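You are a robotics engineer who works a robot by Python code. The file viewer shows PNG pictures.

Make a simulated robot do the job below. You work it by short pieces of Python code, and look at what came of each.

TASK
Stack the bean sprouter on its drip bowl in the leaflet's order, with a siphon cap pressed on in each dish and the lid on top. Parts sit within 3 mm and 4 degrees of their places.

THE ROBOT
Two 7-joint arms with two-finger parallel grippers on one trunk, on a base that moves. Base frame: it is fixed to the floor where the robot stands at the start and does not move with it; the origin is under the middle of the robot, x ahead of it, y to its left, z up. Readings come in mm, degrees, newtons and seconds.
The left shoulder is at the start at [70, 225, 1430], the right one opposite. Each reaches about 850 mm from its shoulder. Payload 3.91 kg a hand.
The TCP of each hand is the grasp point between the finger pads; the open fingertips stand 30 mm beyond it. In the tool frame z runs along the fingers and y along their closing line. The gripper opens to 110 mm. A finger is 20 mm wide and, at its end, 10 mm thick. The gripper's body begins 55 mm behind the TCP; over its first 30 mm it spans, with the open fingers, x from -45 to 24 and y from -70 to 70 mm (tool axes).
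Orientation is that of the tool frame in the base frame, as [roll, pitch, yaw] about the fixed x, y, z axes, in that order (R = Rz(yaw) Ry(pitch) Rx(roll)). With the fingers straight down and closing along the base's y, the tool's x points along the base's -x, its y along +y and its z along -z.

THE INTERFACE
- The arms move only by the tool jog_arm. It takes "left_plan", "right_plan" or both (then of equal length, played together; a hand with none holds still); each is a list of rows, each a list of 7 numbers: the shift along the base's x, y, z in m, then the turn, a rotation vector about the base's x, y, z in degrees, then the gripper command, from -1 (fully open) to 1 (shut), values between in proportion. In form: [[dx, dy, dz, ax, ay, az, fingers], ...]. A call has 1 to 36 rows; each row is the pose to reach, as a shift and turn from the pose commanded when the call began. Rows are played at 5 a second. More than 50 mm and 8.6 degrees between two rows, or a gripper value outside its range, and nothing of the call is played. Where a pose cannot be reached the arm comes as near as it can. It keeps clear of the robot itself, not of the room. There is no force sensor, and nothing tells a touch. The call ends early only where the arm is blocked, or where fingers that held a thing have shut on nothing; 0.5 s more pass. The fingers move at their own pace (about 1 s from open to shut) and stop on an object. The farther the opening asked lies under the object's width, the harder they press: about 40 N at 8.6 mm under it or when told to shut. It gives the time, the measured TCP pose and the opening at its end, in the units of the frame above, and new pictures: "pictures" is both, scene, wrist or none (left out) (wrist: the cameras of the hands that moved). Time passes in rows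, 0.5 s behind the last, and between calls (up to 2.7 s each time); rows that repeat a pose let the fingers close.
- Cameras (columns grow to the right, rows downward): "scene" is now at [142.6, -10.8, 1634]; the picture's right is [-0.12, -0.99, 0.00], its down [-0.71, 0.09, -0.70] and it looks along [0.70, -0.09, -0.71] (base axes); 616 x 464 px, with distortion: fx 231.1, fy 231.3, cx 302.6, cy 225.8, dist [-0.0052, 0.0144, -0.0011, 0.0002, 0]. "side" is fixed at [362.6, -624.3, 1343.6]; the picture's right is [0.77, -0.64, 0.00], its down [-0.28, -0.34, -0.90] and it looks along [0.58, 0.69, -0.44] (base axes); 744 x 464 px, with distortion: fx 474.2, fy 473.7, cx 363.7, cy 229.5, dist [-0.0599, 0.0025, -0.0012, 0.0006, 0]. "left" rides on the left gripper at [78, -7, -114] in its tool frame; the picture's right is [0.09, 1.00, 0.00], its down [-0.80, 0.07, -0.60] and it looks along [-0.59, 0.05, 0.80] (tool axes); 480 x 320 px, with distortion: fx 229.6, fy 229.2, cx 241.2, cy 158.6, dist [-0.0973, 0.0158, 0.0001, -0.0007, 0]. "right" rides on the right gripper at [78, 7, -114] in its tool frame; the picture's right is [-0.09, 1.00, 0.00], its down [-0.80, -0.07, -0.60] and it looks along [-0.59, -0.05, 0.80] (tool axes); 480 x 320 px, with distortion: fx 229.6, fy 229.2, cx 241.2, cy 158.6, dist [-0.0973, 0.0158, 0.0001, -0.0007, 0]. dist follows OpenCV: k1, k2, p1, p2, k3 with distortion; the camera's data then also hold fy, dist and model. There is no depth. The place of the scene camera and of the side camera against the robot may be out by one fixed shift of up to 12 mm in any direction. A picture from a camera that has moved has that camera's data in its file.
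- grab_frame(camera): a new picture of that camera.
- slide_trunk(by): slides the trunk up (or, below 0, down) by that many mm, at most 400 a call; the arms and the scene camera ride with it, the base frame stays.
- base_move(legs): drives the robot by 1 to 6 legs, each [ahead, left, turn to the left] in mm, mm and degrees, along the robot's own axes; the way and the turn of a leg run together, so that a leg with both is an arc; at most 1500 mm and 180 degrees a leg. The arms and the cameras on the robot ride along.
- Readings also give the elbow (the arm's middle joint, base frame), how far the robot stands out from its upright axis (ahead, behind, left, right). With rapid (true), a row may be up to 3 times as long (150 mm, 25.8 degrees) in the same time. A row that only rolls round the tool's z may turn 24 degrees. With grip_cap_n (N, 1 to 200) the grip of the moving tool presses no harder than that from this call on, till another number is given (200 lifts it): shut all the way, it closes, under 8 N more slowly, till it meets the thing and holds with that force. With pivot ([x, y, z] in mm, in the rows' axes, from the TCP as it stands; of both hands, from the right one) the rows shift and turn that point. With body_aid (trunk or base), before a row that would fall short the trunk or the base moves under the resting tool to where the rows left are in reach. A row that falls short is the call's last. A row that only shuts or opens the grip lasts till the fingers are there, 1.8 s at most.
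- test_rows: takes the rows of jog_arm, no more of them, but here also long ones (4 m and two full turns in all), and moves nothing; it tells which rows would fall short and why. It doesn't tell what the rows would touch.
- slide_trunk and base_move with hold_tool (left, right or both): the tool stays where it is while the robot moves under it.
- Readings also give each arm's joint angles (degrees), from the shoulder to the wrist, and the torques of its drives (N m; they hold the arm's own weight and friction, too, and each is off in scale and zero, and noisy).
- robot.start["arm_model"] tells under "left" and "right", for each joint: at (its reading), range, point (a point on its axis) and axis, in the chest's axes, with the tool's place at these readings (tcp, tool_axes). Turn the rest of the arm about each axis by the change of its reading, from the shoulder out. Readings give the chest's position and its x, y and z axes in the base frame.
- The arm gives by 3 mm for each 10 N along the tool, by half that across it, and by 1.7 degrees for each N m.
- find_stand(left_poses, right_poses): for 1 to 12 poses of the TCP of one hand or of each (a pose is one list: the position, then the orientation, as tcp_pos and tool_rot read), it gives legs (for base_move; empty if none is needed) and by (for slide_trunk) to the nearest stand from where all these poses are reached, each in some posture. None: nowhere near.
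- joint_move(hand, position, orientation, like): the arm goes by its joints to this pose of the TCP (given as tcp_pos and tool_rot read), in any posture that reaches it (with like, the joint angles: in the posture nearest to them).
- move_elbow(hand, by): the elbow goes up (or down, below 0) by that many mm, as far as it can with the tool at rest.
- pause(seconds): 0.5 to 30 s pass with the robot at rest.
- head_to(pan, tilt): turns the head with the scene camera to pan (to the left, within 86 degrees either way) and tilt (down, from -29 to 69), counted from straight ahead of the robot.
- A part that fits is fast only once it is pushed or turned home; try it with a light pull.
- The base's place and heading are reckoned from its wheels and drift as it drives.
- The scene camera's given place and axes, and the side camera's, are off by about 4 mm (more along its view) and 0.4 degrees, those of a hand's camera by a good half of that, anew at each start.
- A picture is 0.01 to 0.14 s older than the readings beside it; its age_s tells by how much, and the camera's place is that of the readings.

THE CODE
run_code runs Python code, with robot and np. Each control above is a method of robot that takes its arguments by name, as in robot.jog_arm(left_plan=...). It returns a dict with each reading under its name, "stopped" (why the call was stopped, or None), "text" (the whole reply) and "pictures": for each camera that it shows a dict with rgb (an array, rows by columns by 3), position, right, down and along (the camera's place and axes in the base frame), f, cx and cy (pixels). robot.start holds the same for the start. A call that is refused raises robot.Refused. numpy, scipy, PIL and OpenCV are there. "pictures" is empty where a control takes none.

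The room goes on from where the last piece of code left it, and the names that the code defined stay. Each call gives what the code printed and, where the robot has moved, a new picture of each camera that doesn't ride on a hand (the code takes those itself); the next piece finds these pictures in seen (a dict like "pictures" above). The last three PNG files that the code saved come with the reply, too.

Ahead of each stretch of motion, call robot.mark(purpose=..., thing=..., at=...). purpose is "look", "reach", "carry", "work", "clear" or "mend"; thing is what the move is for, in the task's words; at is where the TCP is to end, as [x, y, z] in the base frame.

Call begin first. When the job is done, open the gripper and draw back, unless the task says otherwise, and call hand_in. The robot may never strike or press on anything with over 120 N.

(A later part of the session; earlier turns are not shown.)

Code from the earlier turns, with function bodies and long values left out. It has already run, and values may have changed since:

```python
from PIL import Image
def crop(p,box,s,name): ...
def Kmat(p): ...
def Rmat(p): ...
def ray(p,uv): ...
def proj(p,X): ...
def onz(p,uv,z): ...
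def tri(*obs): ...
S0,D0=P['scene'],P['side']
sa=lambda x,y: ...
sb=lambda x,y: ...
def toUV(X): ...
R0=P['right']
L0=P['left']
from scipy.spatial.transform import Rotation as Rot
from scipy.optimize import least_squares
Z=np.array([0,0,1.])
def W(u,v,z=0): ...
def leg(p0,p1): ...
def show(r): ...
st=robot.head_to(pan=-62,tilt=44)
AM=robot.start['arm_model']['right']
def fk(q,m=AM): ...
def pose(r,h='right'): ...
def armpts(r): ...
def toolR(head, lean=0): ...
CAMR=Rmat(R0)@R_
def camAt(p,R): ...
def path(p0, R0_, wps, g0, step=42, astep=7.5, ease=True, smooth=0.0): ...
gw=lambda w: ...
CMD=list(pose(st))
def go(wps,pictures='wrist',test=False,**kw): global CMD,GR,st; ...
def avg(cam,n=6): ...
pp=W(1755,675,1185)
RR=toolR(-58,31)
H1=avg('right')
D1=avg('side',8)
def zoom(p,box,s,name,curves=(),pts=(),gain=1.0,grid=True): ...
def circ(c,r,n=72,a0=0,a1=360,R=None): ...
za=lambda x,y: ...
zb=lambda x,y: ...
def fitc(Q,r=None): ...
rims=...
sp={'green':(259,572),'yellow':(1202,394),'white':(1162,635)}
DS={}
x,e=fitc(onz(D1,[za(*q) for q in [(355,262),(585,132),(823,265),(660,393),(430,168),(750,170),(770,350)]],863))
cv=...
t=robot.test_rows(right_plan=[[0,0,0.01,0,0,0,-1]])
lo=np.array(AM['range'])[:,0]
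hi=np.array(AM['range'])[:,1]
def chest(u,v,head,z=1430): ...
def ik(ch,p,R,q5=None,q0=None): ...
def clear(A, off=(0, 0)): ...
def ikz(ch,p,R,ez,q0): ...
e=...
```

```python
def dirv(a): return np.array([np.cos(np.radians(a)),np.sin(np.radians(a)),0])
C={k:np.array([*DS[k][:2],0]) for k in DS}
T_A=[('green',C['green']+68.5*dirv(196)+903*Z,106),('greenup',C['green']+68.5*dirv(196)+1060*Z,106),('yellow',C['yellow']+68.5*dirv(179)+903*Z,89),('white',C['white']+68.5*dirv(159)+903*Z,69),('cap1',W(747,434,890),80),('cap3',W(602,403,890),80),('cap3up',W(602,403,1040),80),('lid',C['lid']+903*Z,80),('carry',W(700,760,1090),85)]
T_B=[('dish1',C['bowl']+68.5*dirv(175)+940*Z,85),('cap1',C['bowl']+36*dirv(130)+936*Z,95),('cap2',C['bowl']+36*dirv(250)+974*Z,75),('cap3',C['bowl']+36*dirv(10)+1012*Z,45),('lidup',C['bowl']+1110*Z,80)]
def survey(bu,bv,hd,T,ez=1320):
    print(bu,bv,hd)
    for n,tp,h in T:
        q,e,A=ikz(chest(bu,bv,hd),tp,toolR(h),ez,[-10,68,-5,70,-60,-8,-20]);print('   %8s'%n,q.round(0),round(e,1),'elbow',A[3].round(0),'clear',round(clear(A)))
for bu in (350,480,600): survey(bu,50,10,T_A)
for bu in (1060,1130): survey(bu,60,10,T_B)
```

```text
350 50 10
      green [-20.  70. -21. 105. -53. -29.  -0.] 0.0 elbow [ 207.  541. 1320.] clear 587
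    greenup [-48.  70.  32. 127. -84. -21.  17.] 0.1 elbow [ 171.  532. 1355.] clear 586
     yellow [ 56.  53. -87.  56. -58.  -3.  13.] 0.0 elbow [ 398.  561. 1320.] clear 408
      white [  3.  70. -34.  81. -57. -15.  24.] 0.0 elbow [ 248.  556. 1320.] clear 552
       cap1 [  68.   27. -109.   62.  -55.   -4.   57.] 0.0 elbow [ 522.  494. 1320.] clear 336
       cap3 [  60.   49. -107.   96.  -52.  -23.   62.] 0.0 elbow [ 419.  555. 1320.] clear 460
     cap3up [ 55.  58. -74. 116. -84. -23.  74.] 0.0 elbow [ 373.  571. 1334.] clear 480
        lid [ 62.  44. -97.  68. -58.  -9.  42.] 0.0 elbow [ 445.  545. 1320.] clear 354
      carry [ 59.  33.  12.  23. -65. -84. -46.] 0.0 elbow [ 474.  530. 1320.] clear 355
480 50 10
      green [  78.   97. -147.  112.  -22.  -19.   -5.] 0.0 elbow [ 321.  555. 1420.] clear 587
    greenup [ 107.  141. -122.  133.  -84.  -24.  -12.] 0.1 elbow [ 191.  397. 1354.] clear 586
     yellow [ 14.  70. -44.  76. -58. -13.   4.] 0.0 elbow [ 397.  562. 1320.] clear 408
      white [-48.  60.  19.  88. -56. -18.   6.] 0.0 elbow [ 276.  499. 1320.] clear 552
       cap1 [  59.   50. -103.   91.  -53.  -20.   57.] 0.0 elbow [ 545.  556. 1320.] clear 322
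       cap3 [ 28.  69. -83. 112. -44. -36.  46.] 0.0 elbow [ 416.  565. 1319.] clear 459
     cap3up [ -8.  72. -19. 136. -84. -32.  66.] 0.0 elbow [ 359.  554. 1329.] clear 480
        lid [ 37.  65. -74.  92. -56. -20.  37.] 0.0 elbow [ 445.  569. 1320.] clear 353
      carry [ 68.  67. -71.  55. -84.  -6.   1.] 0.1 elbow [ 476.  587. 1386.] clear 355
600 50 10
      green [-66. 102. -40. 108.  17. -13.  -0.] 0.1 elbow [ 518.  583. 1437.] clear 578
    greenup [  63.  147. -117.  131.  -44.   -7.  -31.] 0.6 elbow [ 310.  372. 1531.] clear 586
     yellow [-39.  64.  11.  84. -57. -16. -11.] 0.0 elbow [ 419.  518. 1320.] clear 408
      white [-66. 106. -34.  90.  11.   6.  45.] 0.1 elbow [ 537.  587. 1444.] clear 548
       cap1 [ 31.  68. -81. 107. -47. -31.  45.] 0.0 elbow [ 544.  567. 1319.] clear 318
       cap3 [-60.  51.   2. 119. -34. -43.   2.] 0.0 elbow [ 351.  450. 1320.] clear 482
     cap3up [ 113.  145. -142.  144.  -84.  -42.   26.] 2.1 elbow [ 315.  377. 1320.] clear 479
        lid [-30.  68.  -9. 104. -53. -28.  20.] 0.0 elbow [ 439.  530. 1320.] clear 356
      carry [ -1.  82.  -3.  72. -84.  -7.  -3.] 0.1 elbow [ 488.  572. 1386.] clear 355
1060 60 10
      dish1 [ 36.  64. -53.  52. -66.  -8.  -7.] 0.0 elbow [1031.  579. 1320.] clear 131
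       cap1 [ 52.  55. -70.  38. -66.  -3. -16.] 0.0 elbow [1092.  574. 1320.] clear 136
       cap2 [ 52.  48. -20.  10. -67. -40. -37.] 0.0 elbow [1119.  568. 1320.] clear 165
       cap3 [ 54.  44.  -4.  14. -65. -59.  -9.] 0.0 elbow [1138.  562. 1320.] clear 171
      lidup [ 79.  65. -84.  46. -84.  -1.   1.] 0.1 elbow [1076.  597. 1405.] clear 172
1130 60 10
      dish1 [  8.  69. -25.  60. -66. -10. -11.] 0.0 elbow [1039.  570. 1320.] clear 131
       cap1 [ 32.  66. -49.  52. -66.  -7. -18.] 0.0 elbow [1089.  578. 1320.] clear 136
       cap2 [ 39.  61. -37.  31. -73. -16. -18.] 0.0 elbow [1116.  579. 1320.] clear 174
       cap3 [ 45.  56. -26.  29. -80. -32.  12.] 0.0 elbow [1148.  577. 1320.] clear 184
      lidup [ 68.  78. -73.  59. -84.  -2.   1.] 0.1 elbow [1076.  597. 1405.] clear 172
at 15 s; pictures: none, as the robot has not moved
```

```python
for bu in (400,520): survey(bu,50,0,T_A,1350)
for bu in (1160,1220): survey(bu,65,0,T_B,1350)
ch=chest(380,50,0);q0=np.array(st['right_joint angles'])
for tp in [T_A[0][1]+[0,0,110]+45*dirv(106)]:
    q1,e,A=ikz(ch,tp,toolR(106),1350,[20,68,-40,100,-70,-20,0]);print(q1,e,A)
    for s in np.linspace(0,1,9):
        pts,t,R,_=fk(q0+s*(q1-q0));print(toUV(ch[1]@t+ch[0]).round(0),toUV(ch[1]@pts[3]+ch[0]).round(0),toUV(ch[1]@R[:,2]))
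```

```text
400 50 0
      green [ 30.  75. -78. 106. -46. -24.   3.] 0.0 elbow [ 232.  551. 1349.] clear 587
    greenup [-29.  75.  12. 127. -84. -21.  15.] 0.0 elbow [ 170.  519. 1355.] clear 586
     yellow [  72.   44. -116.   59.  -49.    7.   22.] 0.0 elbow [ 419.  561. 1349.] clear 406
      white [ 47.  70. -87.  82. -51.  -8.  29.] 0.0 elbow [ 269.  563. 1349.] clear 552
       cap1 [  76.   16. -128.   66.  -47.    3.   66.] 0.0 elbow [ 544.  488. 1349.] clear 341
       cap3 [  74.   37. -127.   98.  -45.  -18.   67.] 0.0 elbow [ 450.  550. 1350.] clear 462
     cap3up [ 66.  52. -88. 118. -81. -21.  73.] 0.0 elbow [ 374.  570. 1350.] clear 480
        lid [  74.   34. -118.   71.  -51.   -1.   50.] 0.0 elbow [ 466.  543. 1349.] clear 355
      carry [ 68.  28.  -6.  14. -68. -74. -41.] 0.0 elbow [ 483.  534. 1350.] clear 355
520 50 0
      green [  81.   91. -147.  111.  -26.  -19.   -8.] 0.0 elbow [ 304.  539. 1413.] clear 587
    greenup [ 111.  131. -126.  132.  -84.  -23.  -12.] 0.0 elbow [ 192.  396. 1354.] clear 586
     yellow [ 56.  66. -96.  76. -51.  -5.  10.] 0.0 elbow [ 418.  569. 1349.] clear 408
      white [-27.  75. -12.  87. -50. -11.  12.] 0.0 elbow [ 291.  518. 1350.] clear 552
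       cap1 [  74.   37. -124.   91.  -46.  -14.   63.] 0.0 elbow [ 571.  550. 1350.] clear 326
       cap3 [  66.   58. -127.  112.  -37.  -31.   54.] 0.0 elbow [ 460.  572. 1349.] clear 457
     cap3up [ 32.  74. -62. 136. -80. -30.  65.] 0.0 elbow [ 362.  555. 1350.] clear 480
        lid [  65.   57. -110.   92.  -50.  -14.   42.] 0.0 elbow [ 469.  572. 1349.] clear 352
      carry [ 75.  57. -78.  52. -84.  -6.  -1.] 0.1 elbow [ 482.  579. 1386.] clear 355
1160 65 0
      dish1 [ 52.  67. -81.  61. -60.   0.  -2.] 0.0 elbow [1048.  582. 1349.] clear 131
       cap1 [ 63.  58. -96.  53. -58.   6.  -8.] 0.0 elbow [1100.  587. 1349.] clear 136
       cap2 [ 65.  55. -90.  34. -66.   9.  -3.] 0.0 elbow [1122.  586. 1349.] clear 188
       cap3 [ 66.  48. -73.  29. -76.  -6.  22.] 0.0 elbow [1156.  582. 1349.] clear 185
      lidup [ 79.  66. -84.  57. -84.  -2.   1.] 0.1 elbow [1077.  596. 1405.] clear 172
1220 65 0
      dish1 [ 31.  74. -60.  65. -60.  -2.  -8.] 0.0 elbow [1061.  570. 1350.] clear 131
       cap1 [ 51.  68. -82.  60. -58.   2. -13.] 0.0 elbow [1106.  582. 1349.] clear 136
       cap2 [ 55.  64. -77.  42. -67.   4.  -8.] 0.0 elbow [1126.  585. 1349.] clear 189
       cap3 [ 58.  60. -66.  43. -76.  -7.  24.] 0.0 elbow [1149.  587. 1350.] clear 185
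      lidup [ 72.  75. -77.  64. -84.  -2.  -2.] 0.1 elbow [1085.  588. 1405.] clear 172
[ 16.44  75.72 -45.75 124.62 -73.66 -27.38  22.27] 7.25763538441615e-05 [[ 356.7   223.16 1430.3 ]
 [ 319.6   282.53 1430.3 ]
 [ 278.73  359.89 1408.98]
 [ 199.97  546.45 1349.98]
 [ 469.71  497.61 1269.62]
 [ 465.96  463.25 1203.  ]
 [ 465.86  463.26 1148.  ]
 [ 465.9   463.22 1013.  ]]
[ 441.  773. 1187.] [ 272.  432. 1174.] [-0.14  0.5  -0.86]
[ 510.  780. 1227.] [ 265.  455. 1190.] [-0.04  0.7  -0.71]
[ 581.  761. 1247.] [ 258.  476. 1209.] [ 0.13  0.8  -0.58]
[ 641.  719. 1241.] [ 249.  495. 1229.] [ 0.33  0.78 -0.52]
[ 677.  662. 1208.] [ 241.  510. 1251.] [ 0.49  0.67 -0.55]
[ 679.  601. 1155.] [ 231.  524. 1274.] [ 0.55  0.5  -0.67]
[ 641.  545. 1095.] [ 221.  534. 1298.] [ 0.48  0.32 -0.82]
[ 567.  499. 1043.] [ 211.  542. 1324.] [ 0.29  0.15 -0.95]
[ 466.  463. 1013.] [ 200.  546. 1350.] [ 0. -0. -1.]
at 15 s; pictures: none, as the robot has not moved
```

```python
def drive(u,v,h,via=()):
    global st,CMD
    ps=[st['robot x, y, heading']]+[[*W(a,b)[:2],c] for a,b,c in [*via,(u,v,h)]]
    b0=np.array(st['robot x, y, heading']);p0,R0_=pose(st)
    st=robot.base_move(legs=[leg(ps[i],ps[i+1]) for i in range(len(ps)-1)])
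    b1=np.array(st['robot x, y, heading']);Rz=Rot.from_euler('z',b1[2]-b0[2],degrees=True).as_matrix()
    CMD=[Rz@(CMD[0]-[*b0[:2],0])+[*b1[:2],0],Rz@CMD[1]]
    show(st);print('cmd-meas',CMD[0]-pose(st)[0])
gp=C['green']+68.5*dirv(196)
robot.mark(purpose='reach',thing='green dish',at=(gp+903*Z).tolist())
drive(345,35,0)
print(armpts(st))
S2=avg('scene',4);H2=avg('right',4)
cv=[circ(C[k]+897*Z,68.5) for k in ('green','yellow','white','bowl')]+[np.linspace(W(1028,624,1121),W(1448,624,1121),30),np.linspace(W(143,308,850),W(2043,308,850),100)]
zoom(S2,(0,100,616,464),2.4,'a.png',cv,grid=False);zoom(H2,(0,0,480,320),3,'b.png',cv[:3],grid=False)
```

```text
stopped None
time_s 21.1
right_tcp_pos [769.1, -458.5, 1185.0]
right_tool_rot [-179.8, 31.1, 106.6]
right_gripper_width 109.8
right_joint angles [4.7, 28.7, 27.1, 106.3, 4.1, -102.1, 42.5]
right_joint torques [9.58, 10.34, 3.61, 6.51, 0.23, 0.23, 0.07]
right_elbow [441.8, -260.0, 1173.4]
robot x, y, heading [331.0, 115.2, 0.2]
chest position [332.8, 116.1, 1430.1]
tcp uv [ 409.27  796.39 1185.  ] base uv [341.75  77.71   0.  ]
cmd-meas [ 2.92 -5.7  -0.  ]
[[ 319.69  245.43 1430.04]
 [ 282.93  305.   1429.93]
 [ 265.8   345.08 1351.13]
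 [ 236.41  454.5  1173.21]
 [ 395.83  649.93 1307.39]
 [ 433.43  700.   1348.76]
 [ 425.91  727.28 1301.59]
 [ 407.19  794.36 1185.94]]
Traceback (most recent call last):
  File "code14", line 16, in <module>
    zoom(S2,(0,100,616,464),2.4,'a.png',cv,grid=False);zoom(H2,(0,0,480,320),3,'b.png',cv[:3],grid=False)
                                                       ~~~~^^^^^^^^^^^^^^^^^^^^^^^^^^^^^^^^^^^^^^^^^^^^^^
  File "code8", line 10, in zoom
    for q in T(proj(p,cv)): cv2.circle(im,tuple(int(round(x)) for x in q),1,cols[i%5],-1)
                            ~~~~~~~~~~^^^^^^^^^^^^^^^^^^^^^^^^^^^^^^^^^^^^^^^^^^^^^^^^^^^
cv2.error: OpenCV(4.12.0) :-1: error: (-5:Bad argument) in function 'circle'
> Overload resolution failed:
>  - Can't parse 'center'. Sequence item with index 1 has a wrong type
>  - Can't parse 'center'. Sequence item with index 1 has a wrong type
at 21 s; pictures: scene, side, a.png
```

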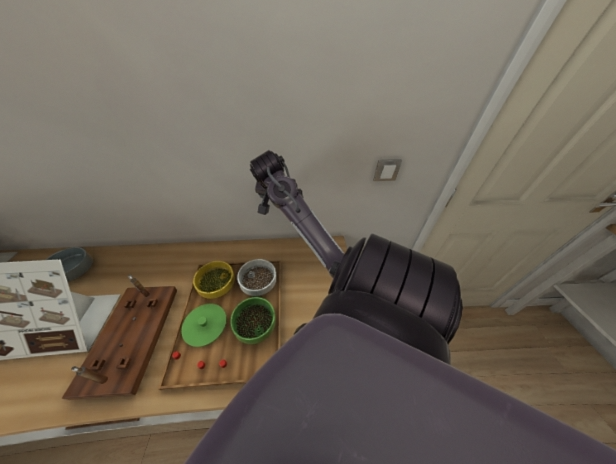

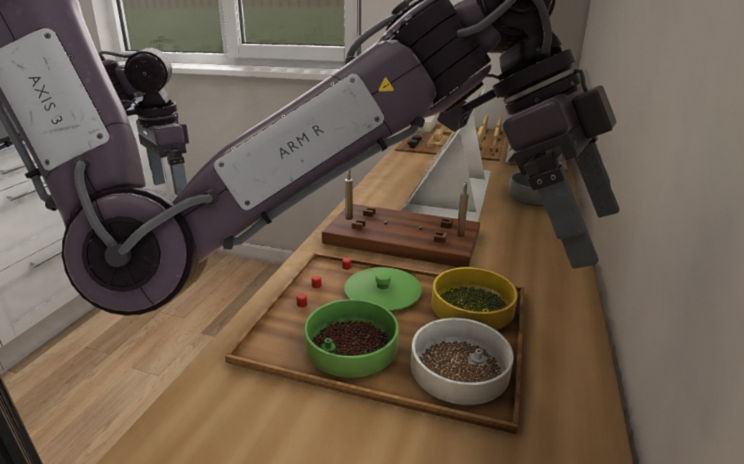

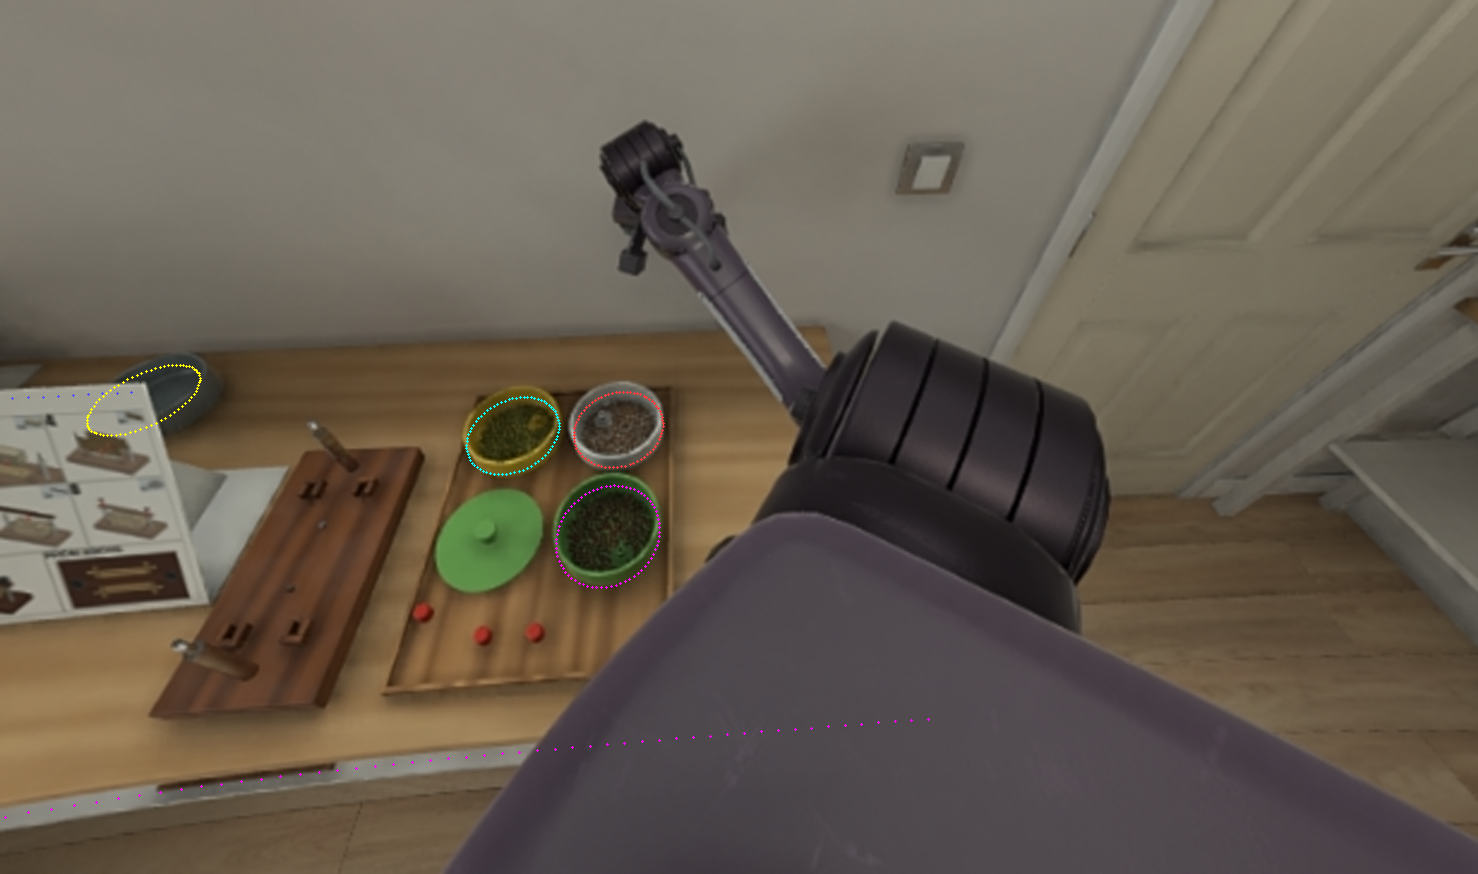

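```python
_proj=proj
def proj(p,X): return np.clip(_proj(p,X),-5000,5000)
from scipy.ndimage import map_coordinates,gaussian_filter
def samp(img,uv): 
    uv=np.asarray(uv);return np.stack([map_coordinates(img[...,c],[uv[...,1],uv[...,0]],order=1,mode='nearest') for c in range(3)],-1)
def chst(r): return np.array(r['chest position'],float),np.array(r['chest axes'],float).T
zoom(S2,(160,250,300,390),8,'a.png');zoom(S2,(30,230,170,310),9,'b.png',gain=1.4)
```

```text
at 21 s; pictures: a.png, b.png
```

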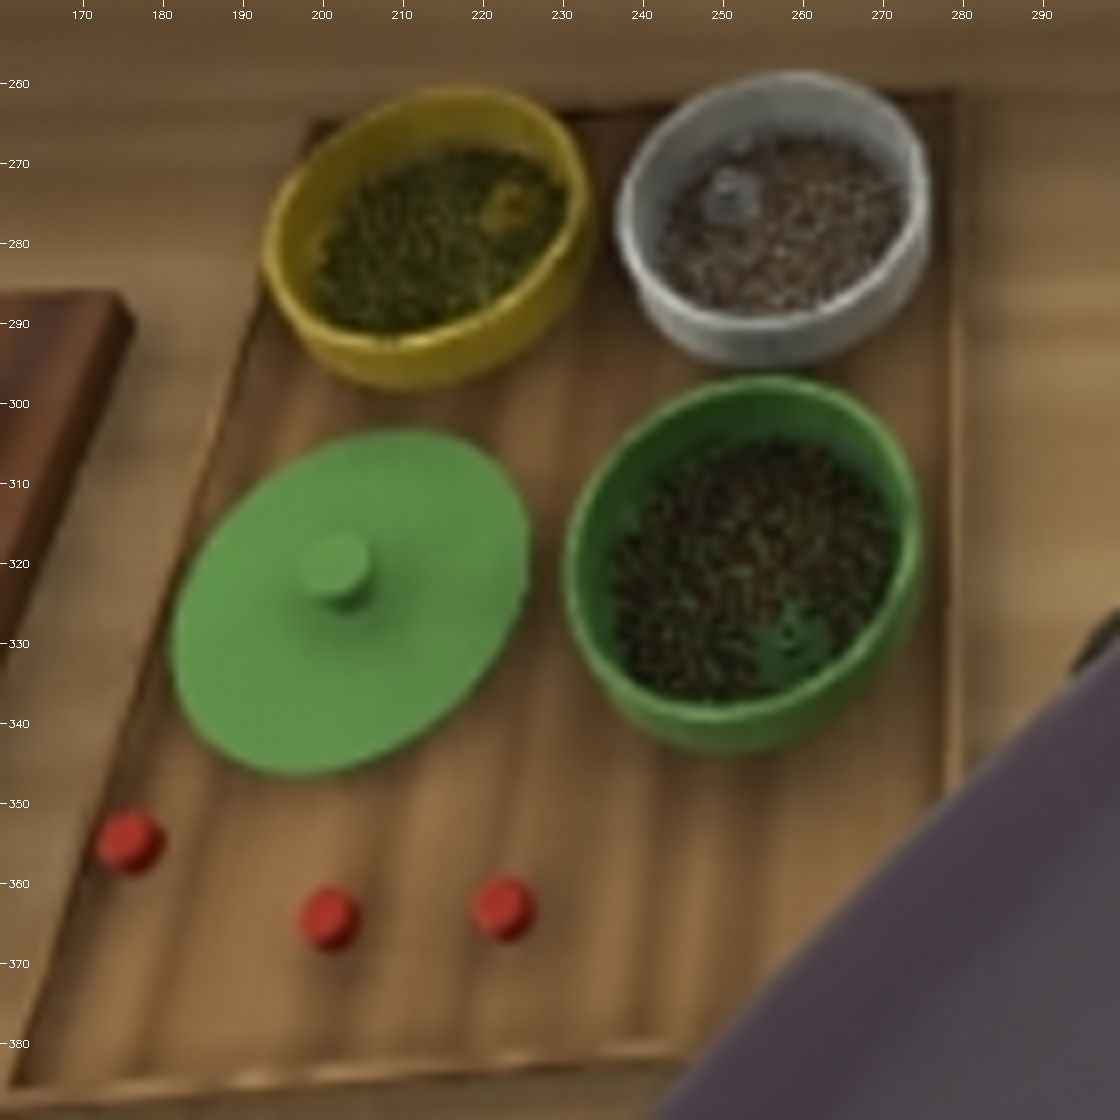

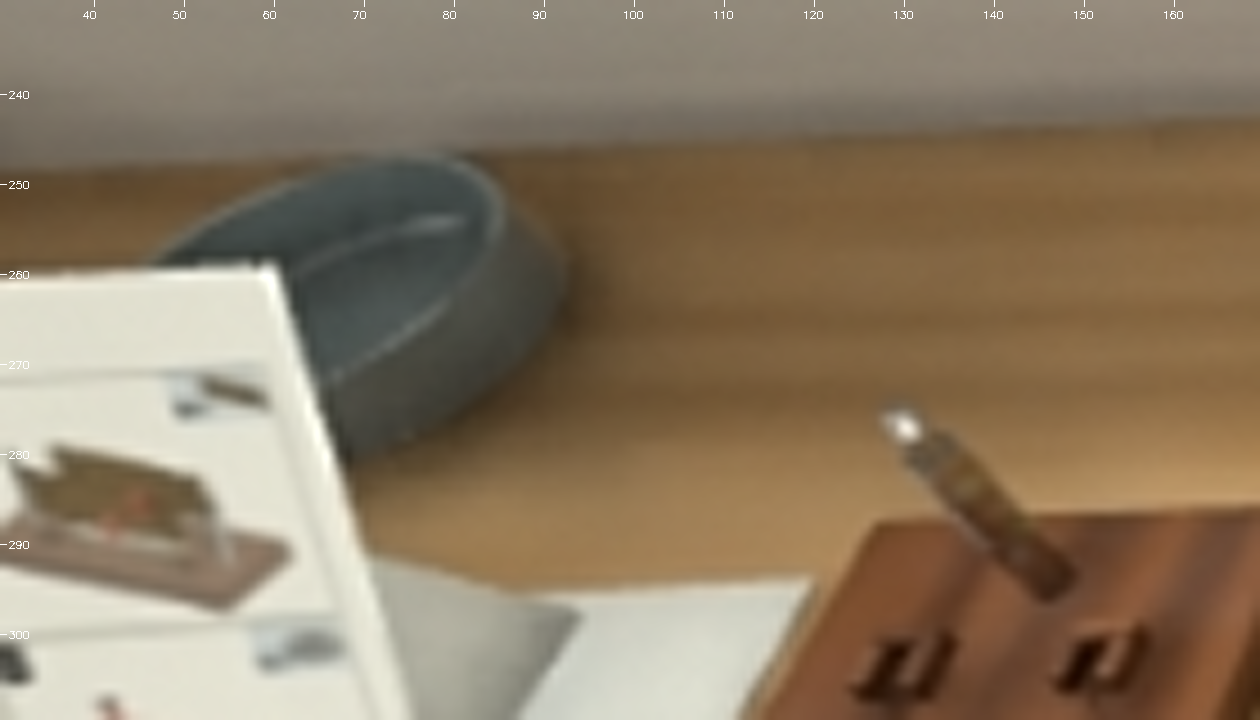

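```python
def zz(x0,y0,s): return lambda q:(np.array(q,float)+.5)/s-.5+[x0,y0]
z1=zz(160,250,8);z2=zz(30,230,9)
C2={}
for k,pts,z in [('green',[(571,575),(765,380),(914,525),(715,712),(640,430),(850,650),(870,420),(610,665)],897),('white',[(625,225),(795,77),(923,190),(750,323),(690,112),(870,280)],897),('yellow',[(271,255),(455,92),(582,190),(385,346),(350,130),(510,292)],897),('lid',[(170,650),(405,428),(530,550),(300,773),(260,478),(450,700)],863)]:
    x,e=fitc(onz(S2,z1(pts),z));C2[k]=np.array([*x[:2],0]);print(k,toUV(C2[k]),x[2],e,toUV(C2[k]-C[k]))
x,e=fitc(onz(S2,z2([(160,255),(290,183),(420,154),(498,210),(450,300),(335,380)]),897));C2['bowl']=np.array([*x[:2],0]);print('bowl',toUV(C2['bowl']),x[2],e)
print([toUV(onz(S2,z1(q),871)) for q in [(125,839),(325,916),(501,906)]],toUV(onz(S2,z2((275,262)),1121)),toUV(onz(S2,z2((900,420)),1006)),toUV(onz(S2,z2((700,145)),850)))
gp=C2['green']+68.5*dirv(196)
ch=chst(st);q0=np.array(st['right_joint angles'])
tp=gp+1010*Z
for ez in (1300,1330,1360):
    q1,e,A=ikz(ch,tp,toolR(106),ez,[20,68,-40,100,-70,-20,0]);print(q1,e,A[3])
for s in np.linspace(0,1,9):
    pts,t,R,_=fk(q0+s*(q1-q0));print(toUV(ch[1]@t+ch[0]).round(0),toUV(ch[1]@pts[3]+ch[0]).round(0),toUV(ch[1]@R[:,2]))
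```

```text
green [522.93 543.64   0.  ] 68.68109407931657 1.227556043132438 [ 3.58 18.29  0.  ]
white [522.98 709.14   0.  ] 68.90995384996809 1.021361033775733 [ 4.79 18.05  0.  ]
yellow [685.46 709.92   0.  ] 69.08618404475519 3.114775331947669 [ 6.46 19.73  0.  ]
lid [691.26 547.22   0.  ] 71.73571225428844 1.3877094615443468 [ 5.  19.5  0. ]
bowl [1286.06  817.88    0.  ] 71.71921120254919 2.0086644636639903
[array([749.6 , 452.26, 871.  ]), array([667.94, 421.02, 871.  ]), array([604.16, 420.06, 871.  ])] [1023.48  638.28 1121.  ] [ 905.1   649.41 1006.  ] [1208.41  933.18  850.  ]
[  8.47  65.57 -27.55 114.38 -84.   -29.46  14.89] 0.0034214366128973183 [ 173.1   553.5  1301.07]
[ 18.64  70.82 -41.44 115.28 -78.15 -25.68  16.76] 4.942988265977084e-05 [ 178.78  568.42 1329.02]
[ 37.42  74.86 -63.98 116.16 -71.98 -21.95  19.04] 0.0002027517783698475 [ 188.75  581.58 1358.81]
[ 407.  794. 1186.] [ 236.  455. 1173.] [-0.14  0.5  -0.86]
[ 495.  802. 1231.] [ 240.  483. 1191.] [-0.01  0.71 -0.7 ]
[ 580.  779. 1257.] [ 240.  508. 1212.] [ 0.2   0.8  -0.57]
[ 647.  733. 1254.] [ 239.  529. 1234.] [ 0.41  0.76 -0.5 ]
[ 685.  677. 1222.] [ 235.  547. 1259.] [ 0.56  0.64 -0.53]
[ 684.  623. 1166.] [ 227.  562. 1284.] [ 0.6   0.47 -0.65]
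[ 642.  579. 1101.] [ 217.  572. 1309.] [ 0.51  0.3  -0.81]
[ 563.  548. 1044.] [ 204.  579. 1334.] [ 0.3   0.14 -0.94]
[ 457.  525. 1010.] [ 189.  582. 1359.] [ 0. -0. -1.]
at 21 s; pictures: none, as the robot has not moved
```

```python
eul=lambda R:[float(x) for x in Rot.from_matrix(R).as_euler('xyz',degrees=True)]
robot.mark(purpose='reach',thing='green dish',at=(gp+903*Z).tolist())
st=robot.joint_move(hand='right',position=tp.tolist(),orientation=eul(toolR(106)),like=[float(x) for x in q1]);show(st)
CMD=[tp.copy(),toolR(106)];print(CMD[0])
H3=avg('right',6);H3['tcp']=pose(st)
zoom(H3,(0,0,480,320),3,'a.png',[circ(C2[k]+897*Z,68.5) for k in ('green','yellow','white')],grid=False)
```

```text
stopped None
time_s 24.3
right_tcp_pos [663.6, -203.2, 1009.8]
right_tool_rot [-180.0, -0.1, -73.9]
right_gripper_width 109.8
right_joint angles [35.7, 75.3, -62.2, 117.0, -72.2, -22.3, 19.2]
right_joint torques [9.26, 7.09, 7.01, 2.59, -0.19, -0.21, 0.04]
right_elbow [465.1, -396.5, 1358.7]
robot x, y, heading [331.0, 115.2, 0.2]
chest position [332.9, 116.4, 1430.0]
tcp uv [ 455.09  523.98 1009.8 ] base uv [341.75  77.71   0.  ]
[ 665.71 -202.81 1010.  ]
at 24 s; pictures: scene, side, a.png
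```

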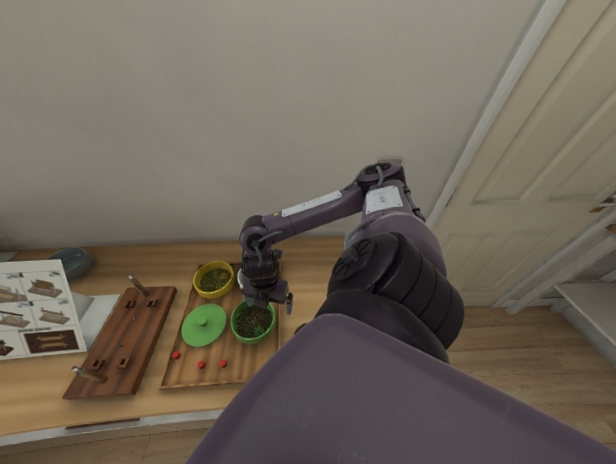

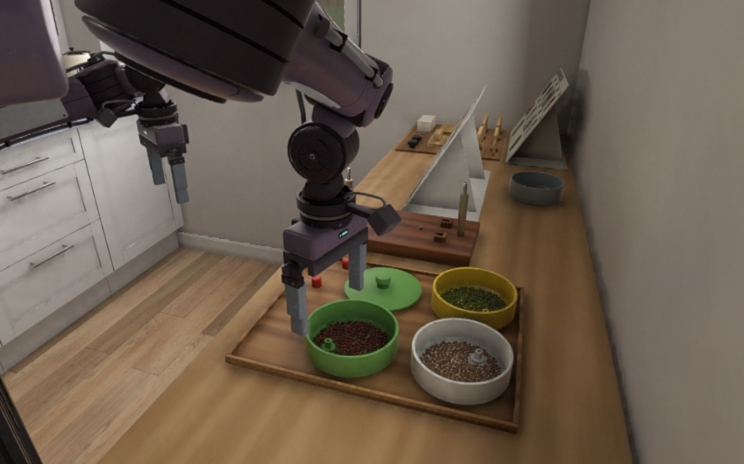

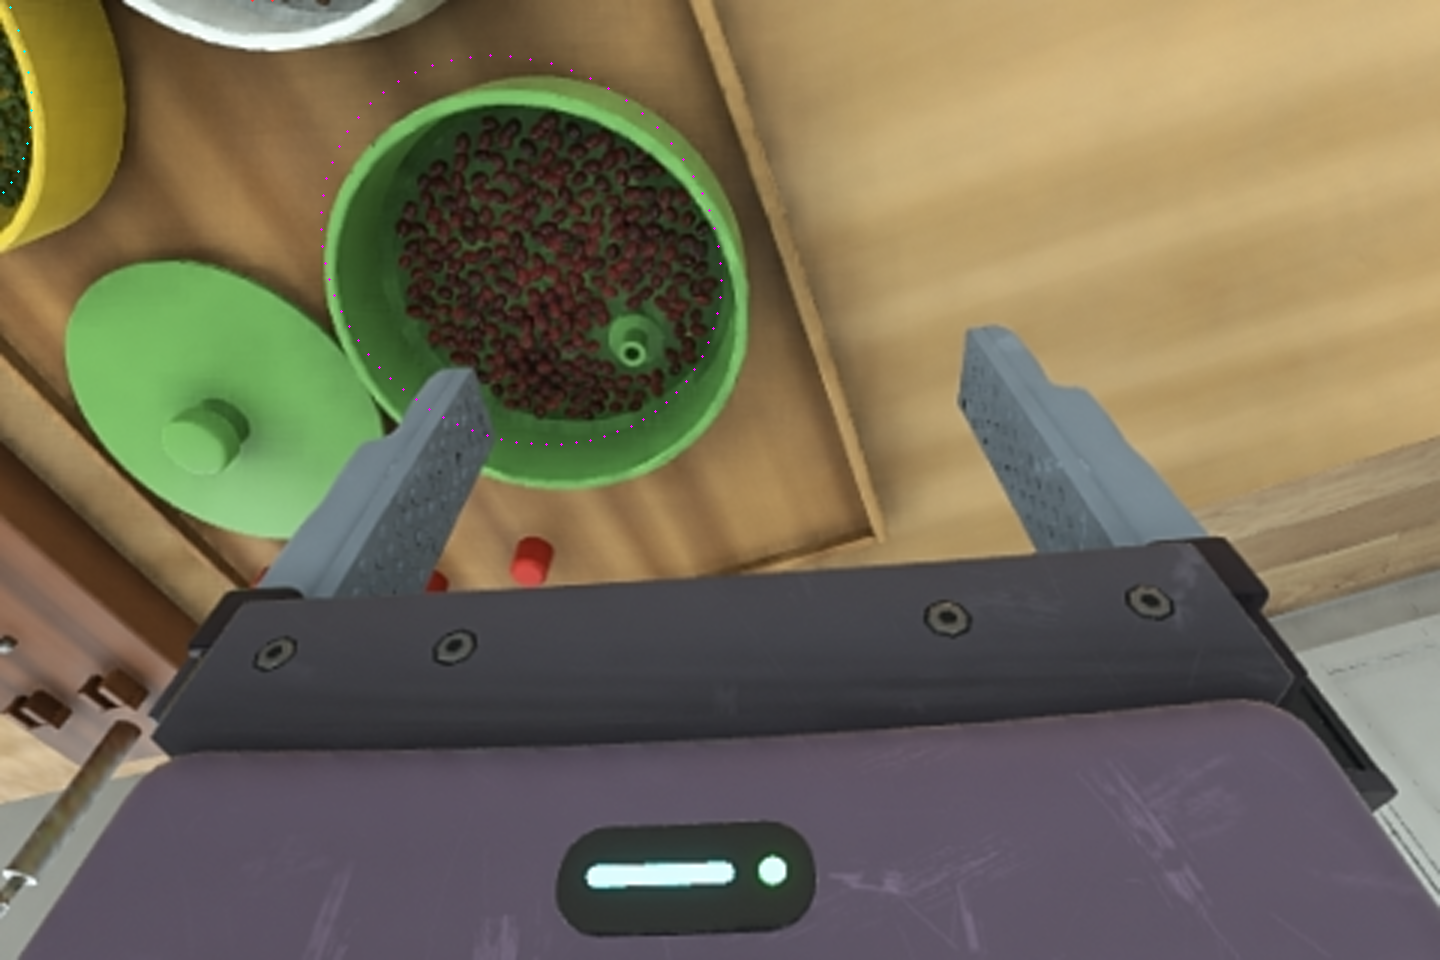

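```python
def edges(p,pts3,out3,feat,sign,w=3.0,thr=2.0):
    # subpixel edge near projected points, along the projected outward direction; sign: +1 feature rises outward, -1 falls, 0 any
    img=p['rgbf'];uv=proj(p,pts3)
    t=proj(p,pts3+np.cross(out3,[0,0,1.])*.2)-uv if np.abs(out3[:,2]).max()<.5 else None
    n=np.c_[t[:,1],-t[:,0]];n/=np.linalg.norm(n,axis=1)[:,None]+1e-12
    n*=np.sign(((proj(p,pts3+out3*.2)-uv)*n).sum(1))[:,None]
    s=np.arange(-w-1,w+1.01,.125);res=[]
    H_,W_=img.shape[:2]
    for i in range(len(uv)):
        if not(w<uv[i,0]<W_-w-1 and w<uv[i,1]<H_-w-1): continue
        tt=np.array([-n[i,1],n[i,0]])
        pr=np.mean([samp(img,uv[i]+s[:,None]*n[i]+o*tt) for o in(-1,0,1)],0)
        f=feat(pr);f=gaussian_filter(f,(4,0) if f.ndim==2 else 4,mode='nearest');g=np.gradient(f,.125,axis=0)
        g=np.linalg.norm(g,axis=1) if g.ndim==2 else (g*sign if sign else np.abs(g))
        j=8+np.argmax(g[8:-8])
        if j in(8,len(s)-9) or g[j]<thr: continue
        d=(g[j-1]-g[j+1])/(2*(g[j-1]-2*g[j]+g[j+1])-1e-9)
        res.append(uv[i]+(s[j]+d*.125)*n[i])
    return np.array(res).reshape(-1,2)
LUM=lambda c:c@[.3,.5,.2]
COL=lambda c:c
GRN=lambda c:c[...,1]-c[...,0]
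RED=lambda c:c[...,0]-1.3*c[...,1]
def cedges(p,c,r,a0,a1,feat,sign,w=3,n=None,thr=2):
    a=np.radians(np.linspace(a0,a1,n or int(abs(a1-a0)/2)));o=np.c_[np.cos(a),np.sin(a),0*a]
    return edges(p,np.array(c)+r*o,o,feat,sign,w,thr)
def cres(p,uv,c,r):
    # residual in px of points against a level circle
    X=onz(p,uv,c[2]);d=X-c;d/=np.linalg.norm(d,axis=1)[:,None];Y=c+r*d
    a=proj(p,Y);t=proj(p,Y+.2*np.cross(d,Z))-a;n=np.c_[t[:,1],-t[:,0]];n/=np.linalg.norm(n,axis=1)[:,None]
    return ((uv-a)*n).sum(1)
z3=zz(0,0,3)
x,e=fitc(onz(H3,z3([(331,270),(510,99),(741,310),(560,486),(400,135),(680,180),(680,440),(370,390)]),897));print(toUV([*x[:2],0]),x,e)
cg=np.array([*x[:2],897]);rm=x[2]
d=H3['position']-cg;ac=np.degrees(np.arctan2(d[1],d[0]));print('cam az',ac)
eo=np.vstack([cedges(H3,cg,rm+1.5,ac+50,ac+110,GRN,-1),cedges(H3,cg,rm+1.5,ac+190,ac+310,GRN,-1)])
ei=np.vstack([cedges(H3,cg,rm-1.5,ac-170,ac+140,LUM,1)])
f=least_squares(lambda x:np.r_[cres(H3,eo,np.r_[x[:2],897],x[2]),cres(H3,ei,np.r_[x[:2],897],x[3])],[*cg[:2],70,67],loss='soft_l1',f_scale=.3);print(f.x,f.fun.std())
zoom(H3,(90,10,270,200),6,'a.png',[circ([*f.x[:2],897],f.x[2]),circ([*f.x[:2],897],f.x[3]),circ([*f.x[:2],863],f.x[3]),circ([*f.x[:2],860],f.x[2])],pts=np.vstack([eo,ei])[::4])
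p,R=H3['tcp']
fl=[p+np.vstack([np.linspace((10,s*55,-30),(10,s*55,30),20),np.linspace((10,s*55,30),(-10,s*55,30),10),np.linspace((-10,s*55,-30),(-10,s*55,30),20),np.linspace((10,s*55,30),(10,s*65,30),6)])@R.T for s in(-1,1)]
Image.fromarray(np.hstack([zoom(H3,(80,100,180,210),7,None,fl),zoom(H3,(305,95,405,205),7,None,fl)])).save('b.png')
print(R.T@(H3['position']-p),Rmat(H3)@R)
```

```text
[526.96 527.49   0.  ] [ 726.42 -168.09   72.49] 1.5489361036241007
cam az -113.11109895408025
[ 725.74 -168.99   75.02   70.85] 0.14465070654516196
[  76.9     5.8  -114.57] [[-0.09  1.   -0.  ]
 [-0.8  -0.07 -0.59]
 [-0.59 -0.05  0.8 ]]
at 24 s; pictures: a.png, b.png
```

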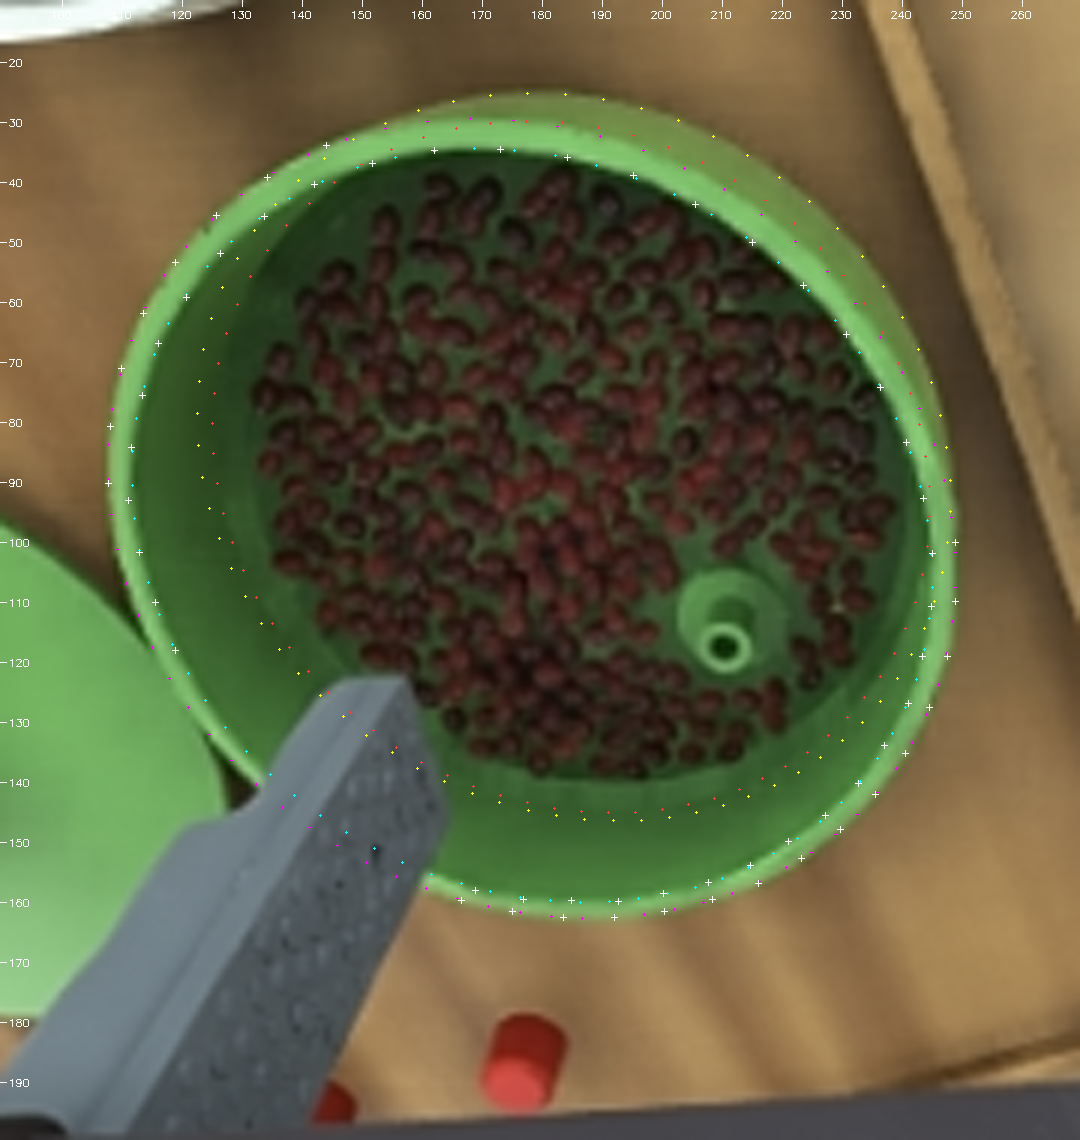

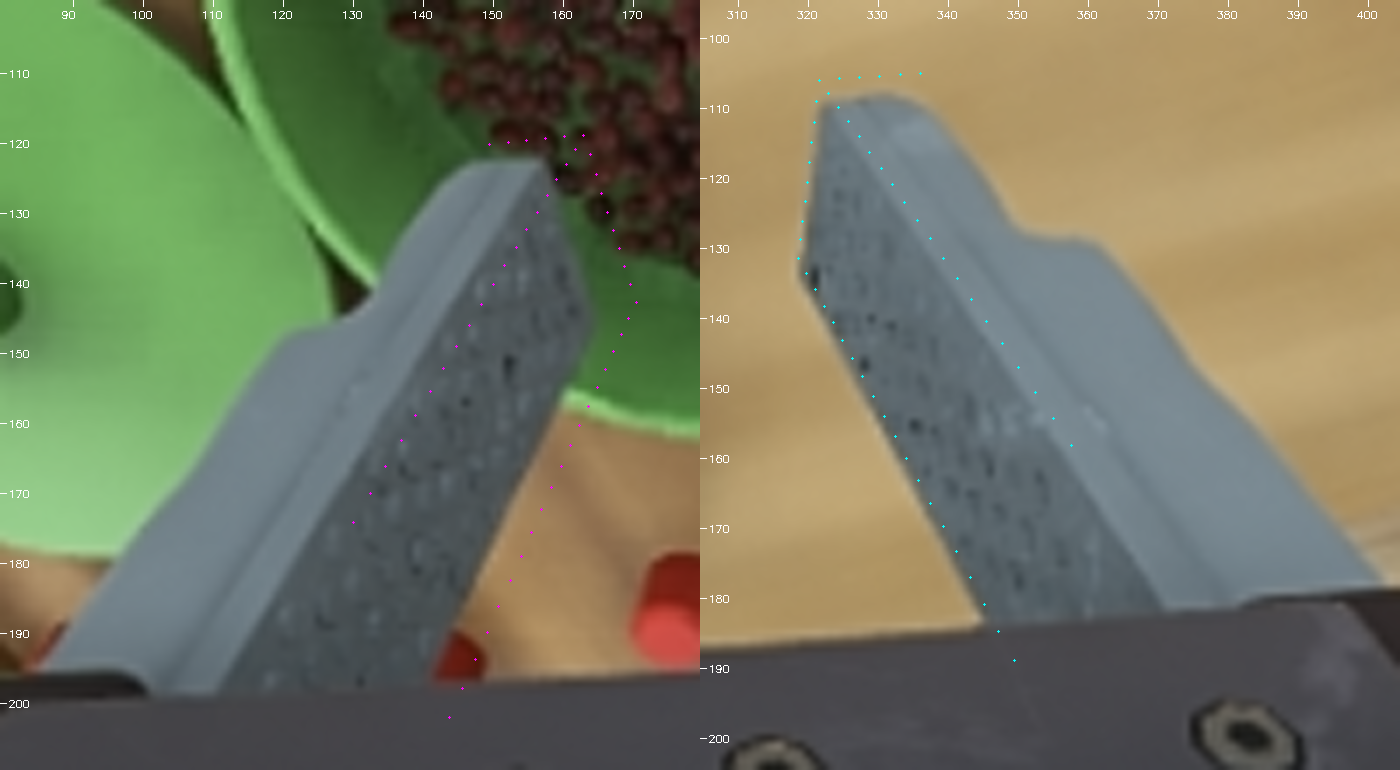

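```python
np.set_printoptions(precision=3,suppress=True,linewidth=150)
print(CMD[1].T@(H3['position']-CMD[0]),'\n',Rmat(H3)@CMD[1])
print(RR.T@(H1['position']-pp),'\n',Rmat(H1)@RR)
print(CAMR)
g=robot.grab_frame(camera='right');print(g['text']);print({k:v for k,v in g['pictures']['right'].items() if k!='rgb'})
Image.fromarray(np.hstack([zoom(H1,(100,110,180,205),9,None,gain=1.5),zoom(H1,(305,100,385,195),9,None,gain=1.5)])).save('a.png')
Image.fromarray(np.hstack([zoom(H2,(100,110,180,205),9,None,gain=1.5),zoom(H2,(305,100,385,195),9,None,gain=1.5)])).save('b.png')
```

```text
[  76.507    7.801 -114.5  ] 
 [[-0.086  0.996 -0.002]
 [-0.802 -0.07  -0.593]
 [-0.591 -0.05   0.805]]
[  78.626    4.097 -116.074] 
 [[-0.082  0.997  0.001]
 [-0.802 -0.065 -0.594]
 [-0.592 -0.05   0.805]]
[[-0.087  0.996  0.001]
 [-0.801 -0.069 -0.594]
 [-0.592 -0.053  0.804]]
taken
{'position': array([ 679.3, -278.5, 1124.5]), 'right': array([-0.981, -0.192,  0.002]), 'down': array([-0.154,  0.79 ,  0.593]), 'along': array([-0.115,  0.582, -0.805]), 'f': 229.6, 'cx': 241.2, 'cy': 158.6, 'fy': 229.2, 'dist': array([-0.097,  0.016,  0.   , -0.001,  0.   ]), 'model': 'radial', 'age_s': 0.046}
at 24 s; pictures: a.png, b.png
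```

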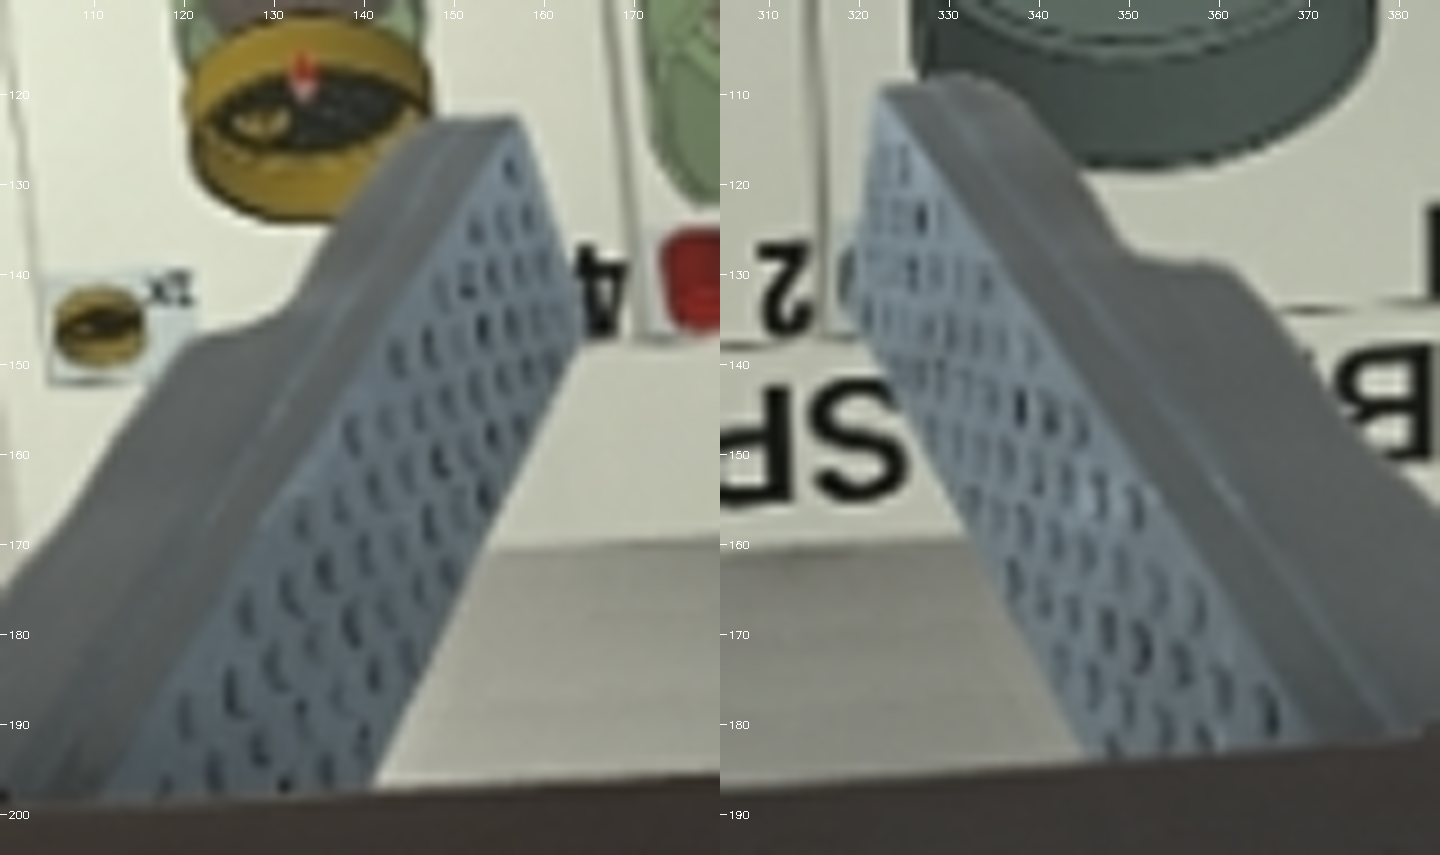

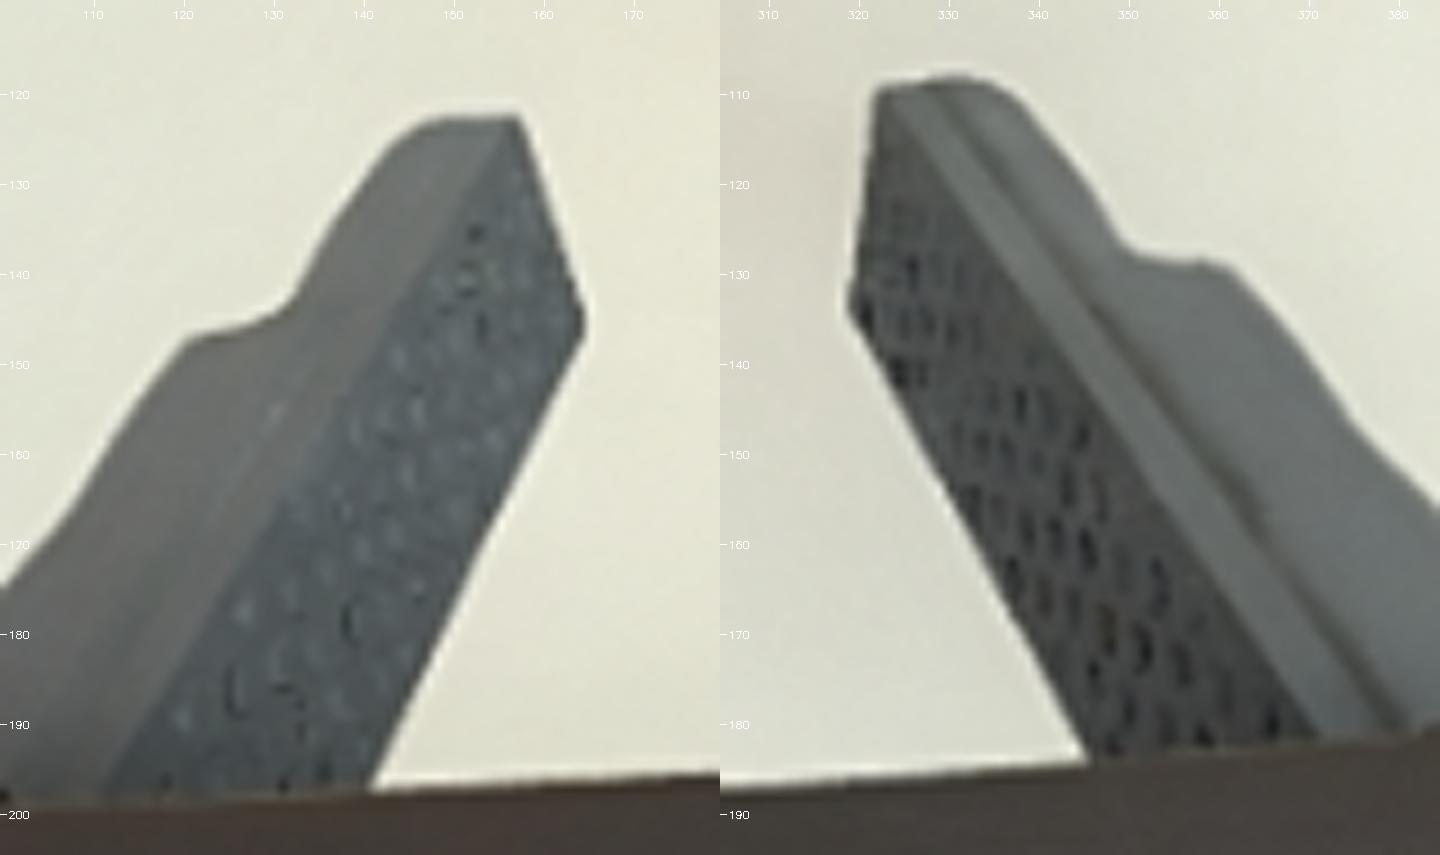

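```python
zl=zz(100,110,9);zr=lambda q:zz(305,100,9)(np.array(q,float)-[720,0])
corn=[((10,-54.9,30),zl((519,115))),((-10,-54.9,30),zl((589,328))),((10,54.9,30),zr((875,88))),((-10,54.9,30),zr((847,311)))]
lines=[((-10,-54.9),zl((373,788))),((-10,-54.9),zl((468,580))),((10,-54.9),zl((100,790))),((-10,54.9),zr((1087,758))),((-10,54.9),zr((975,545))),((10,54.9),zr((1322,738)))]
Rs=[Rmat(R0)@pose(robot.start)[1],Rmat(H3)@H3['tcp'][1]]
CAMR0=Rot.from_matrix(Rs).mean().as_matrix();CAMP0=np.array([78,7,-114.])
def tcam(x):
    d={k:v for k,v in R0.items() if k!='rgb'};M=Rot.from_rotvec(np.radians(x[3:6])).as_matrix()@CAMR0
    d.update(position=CAMP0+x[:3],right=M[0],down=M[1],along=M[2]);return d
def ff(x,pr=.25):
    c=tcam(x);r=[proj(c,X)-uv for X,uv in corn]
    for (a,b),uv in lines:
        d=ray(c,uv);n=np.cross(d,Z);n/=np.linalg.norm(n);r.append([(np.array([a,b,0])-c['position'])@n*1.7])
    return np.r_[np.concatenate(r)/.4,x[3:6]/pr]
for pr in(.25,5):
    f=least_squares(ff,np.zeros(6),args=(pr,));print(f.x,'cam axes',CAMR0@f.x[:3],'\n',f.fun*.4)
```

```text
[-2.789  0.348  6.402 -0.084 -0.132 -0.078] cam axes [ 0.589 -1.596  6.782] 
 [-0.238 -0.581  0.096  0.39   0.206 -0.933  0.145  0.657  0.225  0.421 -0.204 -0.36  -0.411  0.099 -0.134 -0.211 -0.125]
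[-2.912 -0.014  6.209 -0.172 -0.26  -0.069] cam axes [ 0.238 -1.357  6.719] 
 [-0.233 -0.606  0.053  0.394  0.12  -0.864  0.039  0.707  0.24   0.412 -0.168 -0.298 -0.43   0.26  -0.014 -0.021 -0.006]
at 24 s; pictures: none, as the robot has not moved
```

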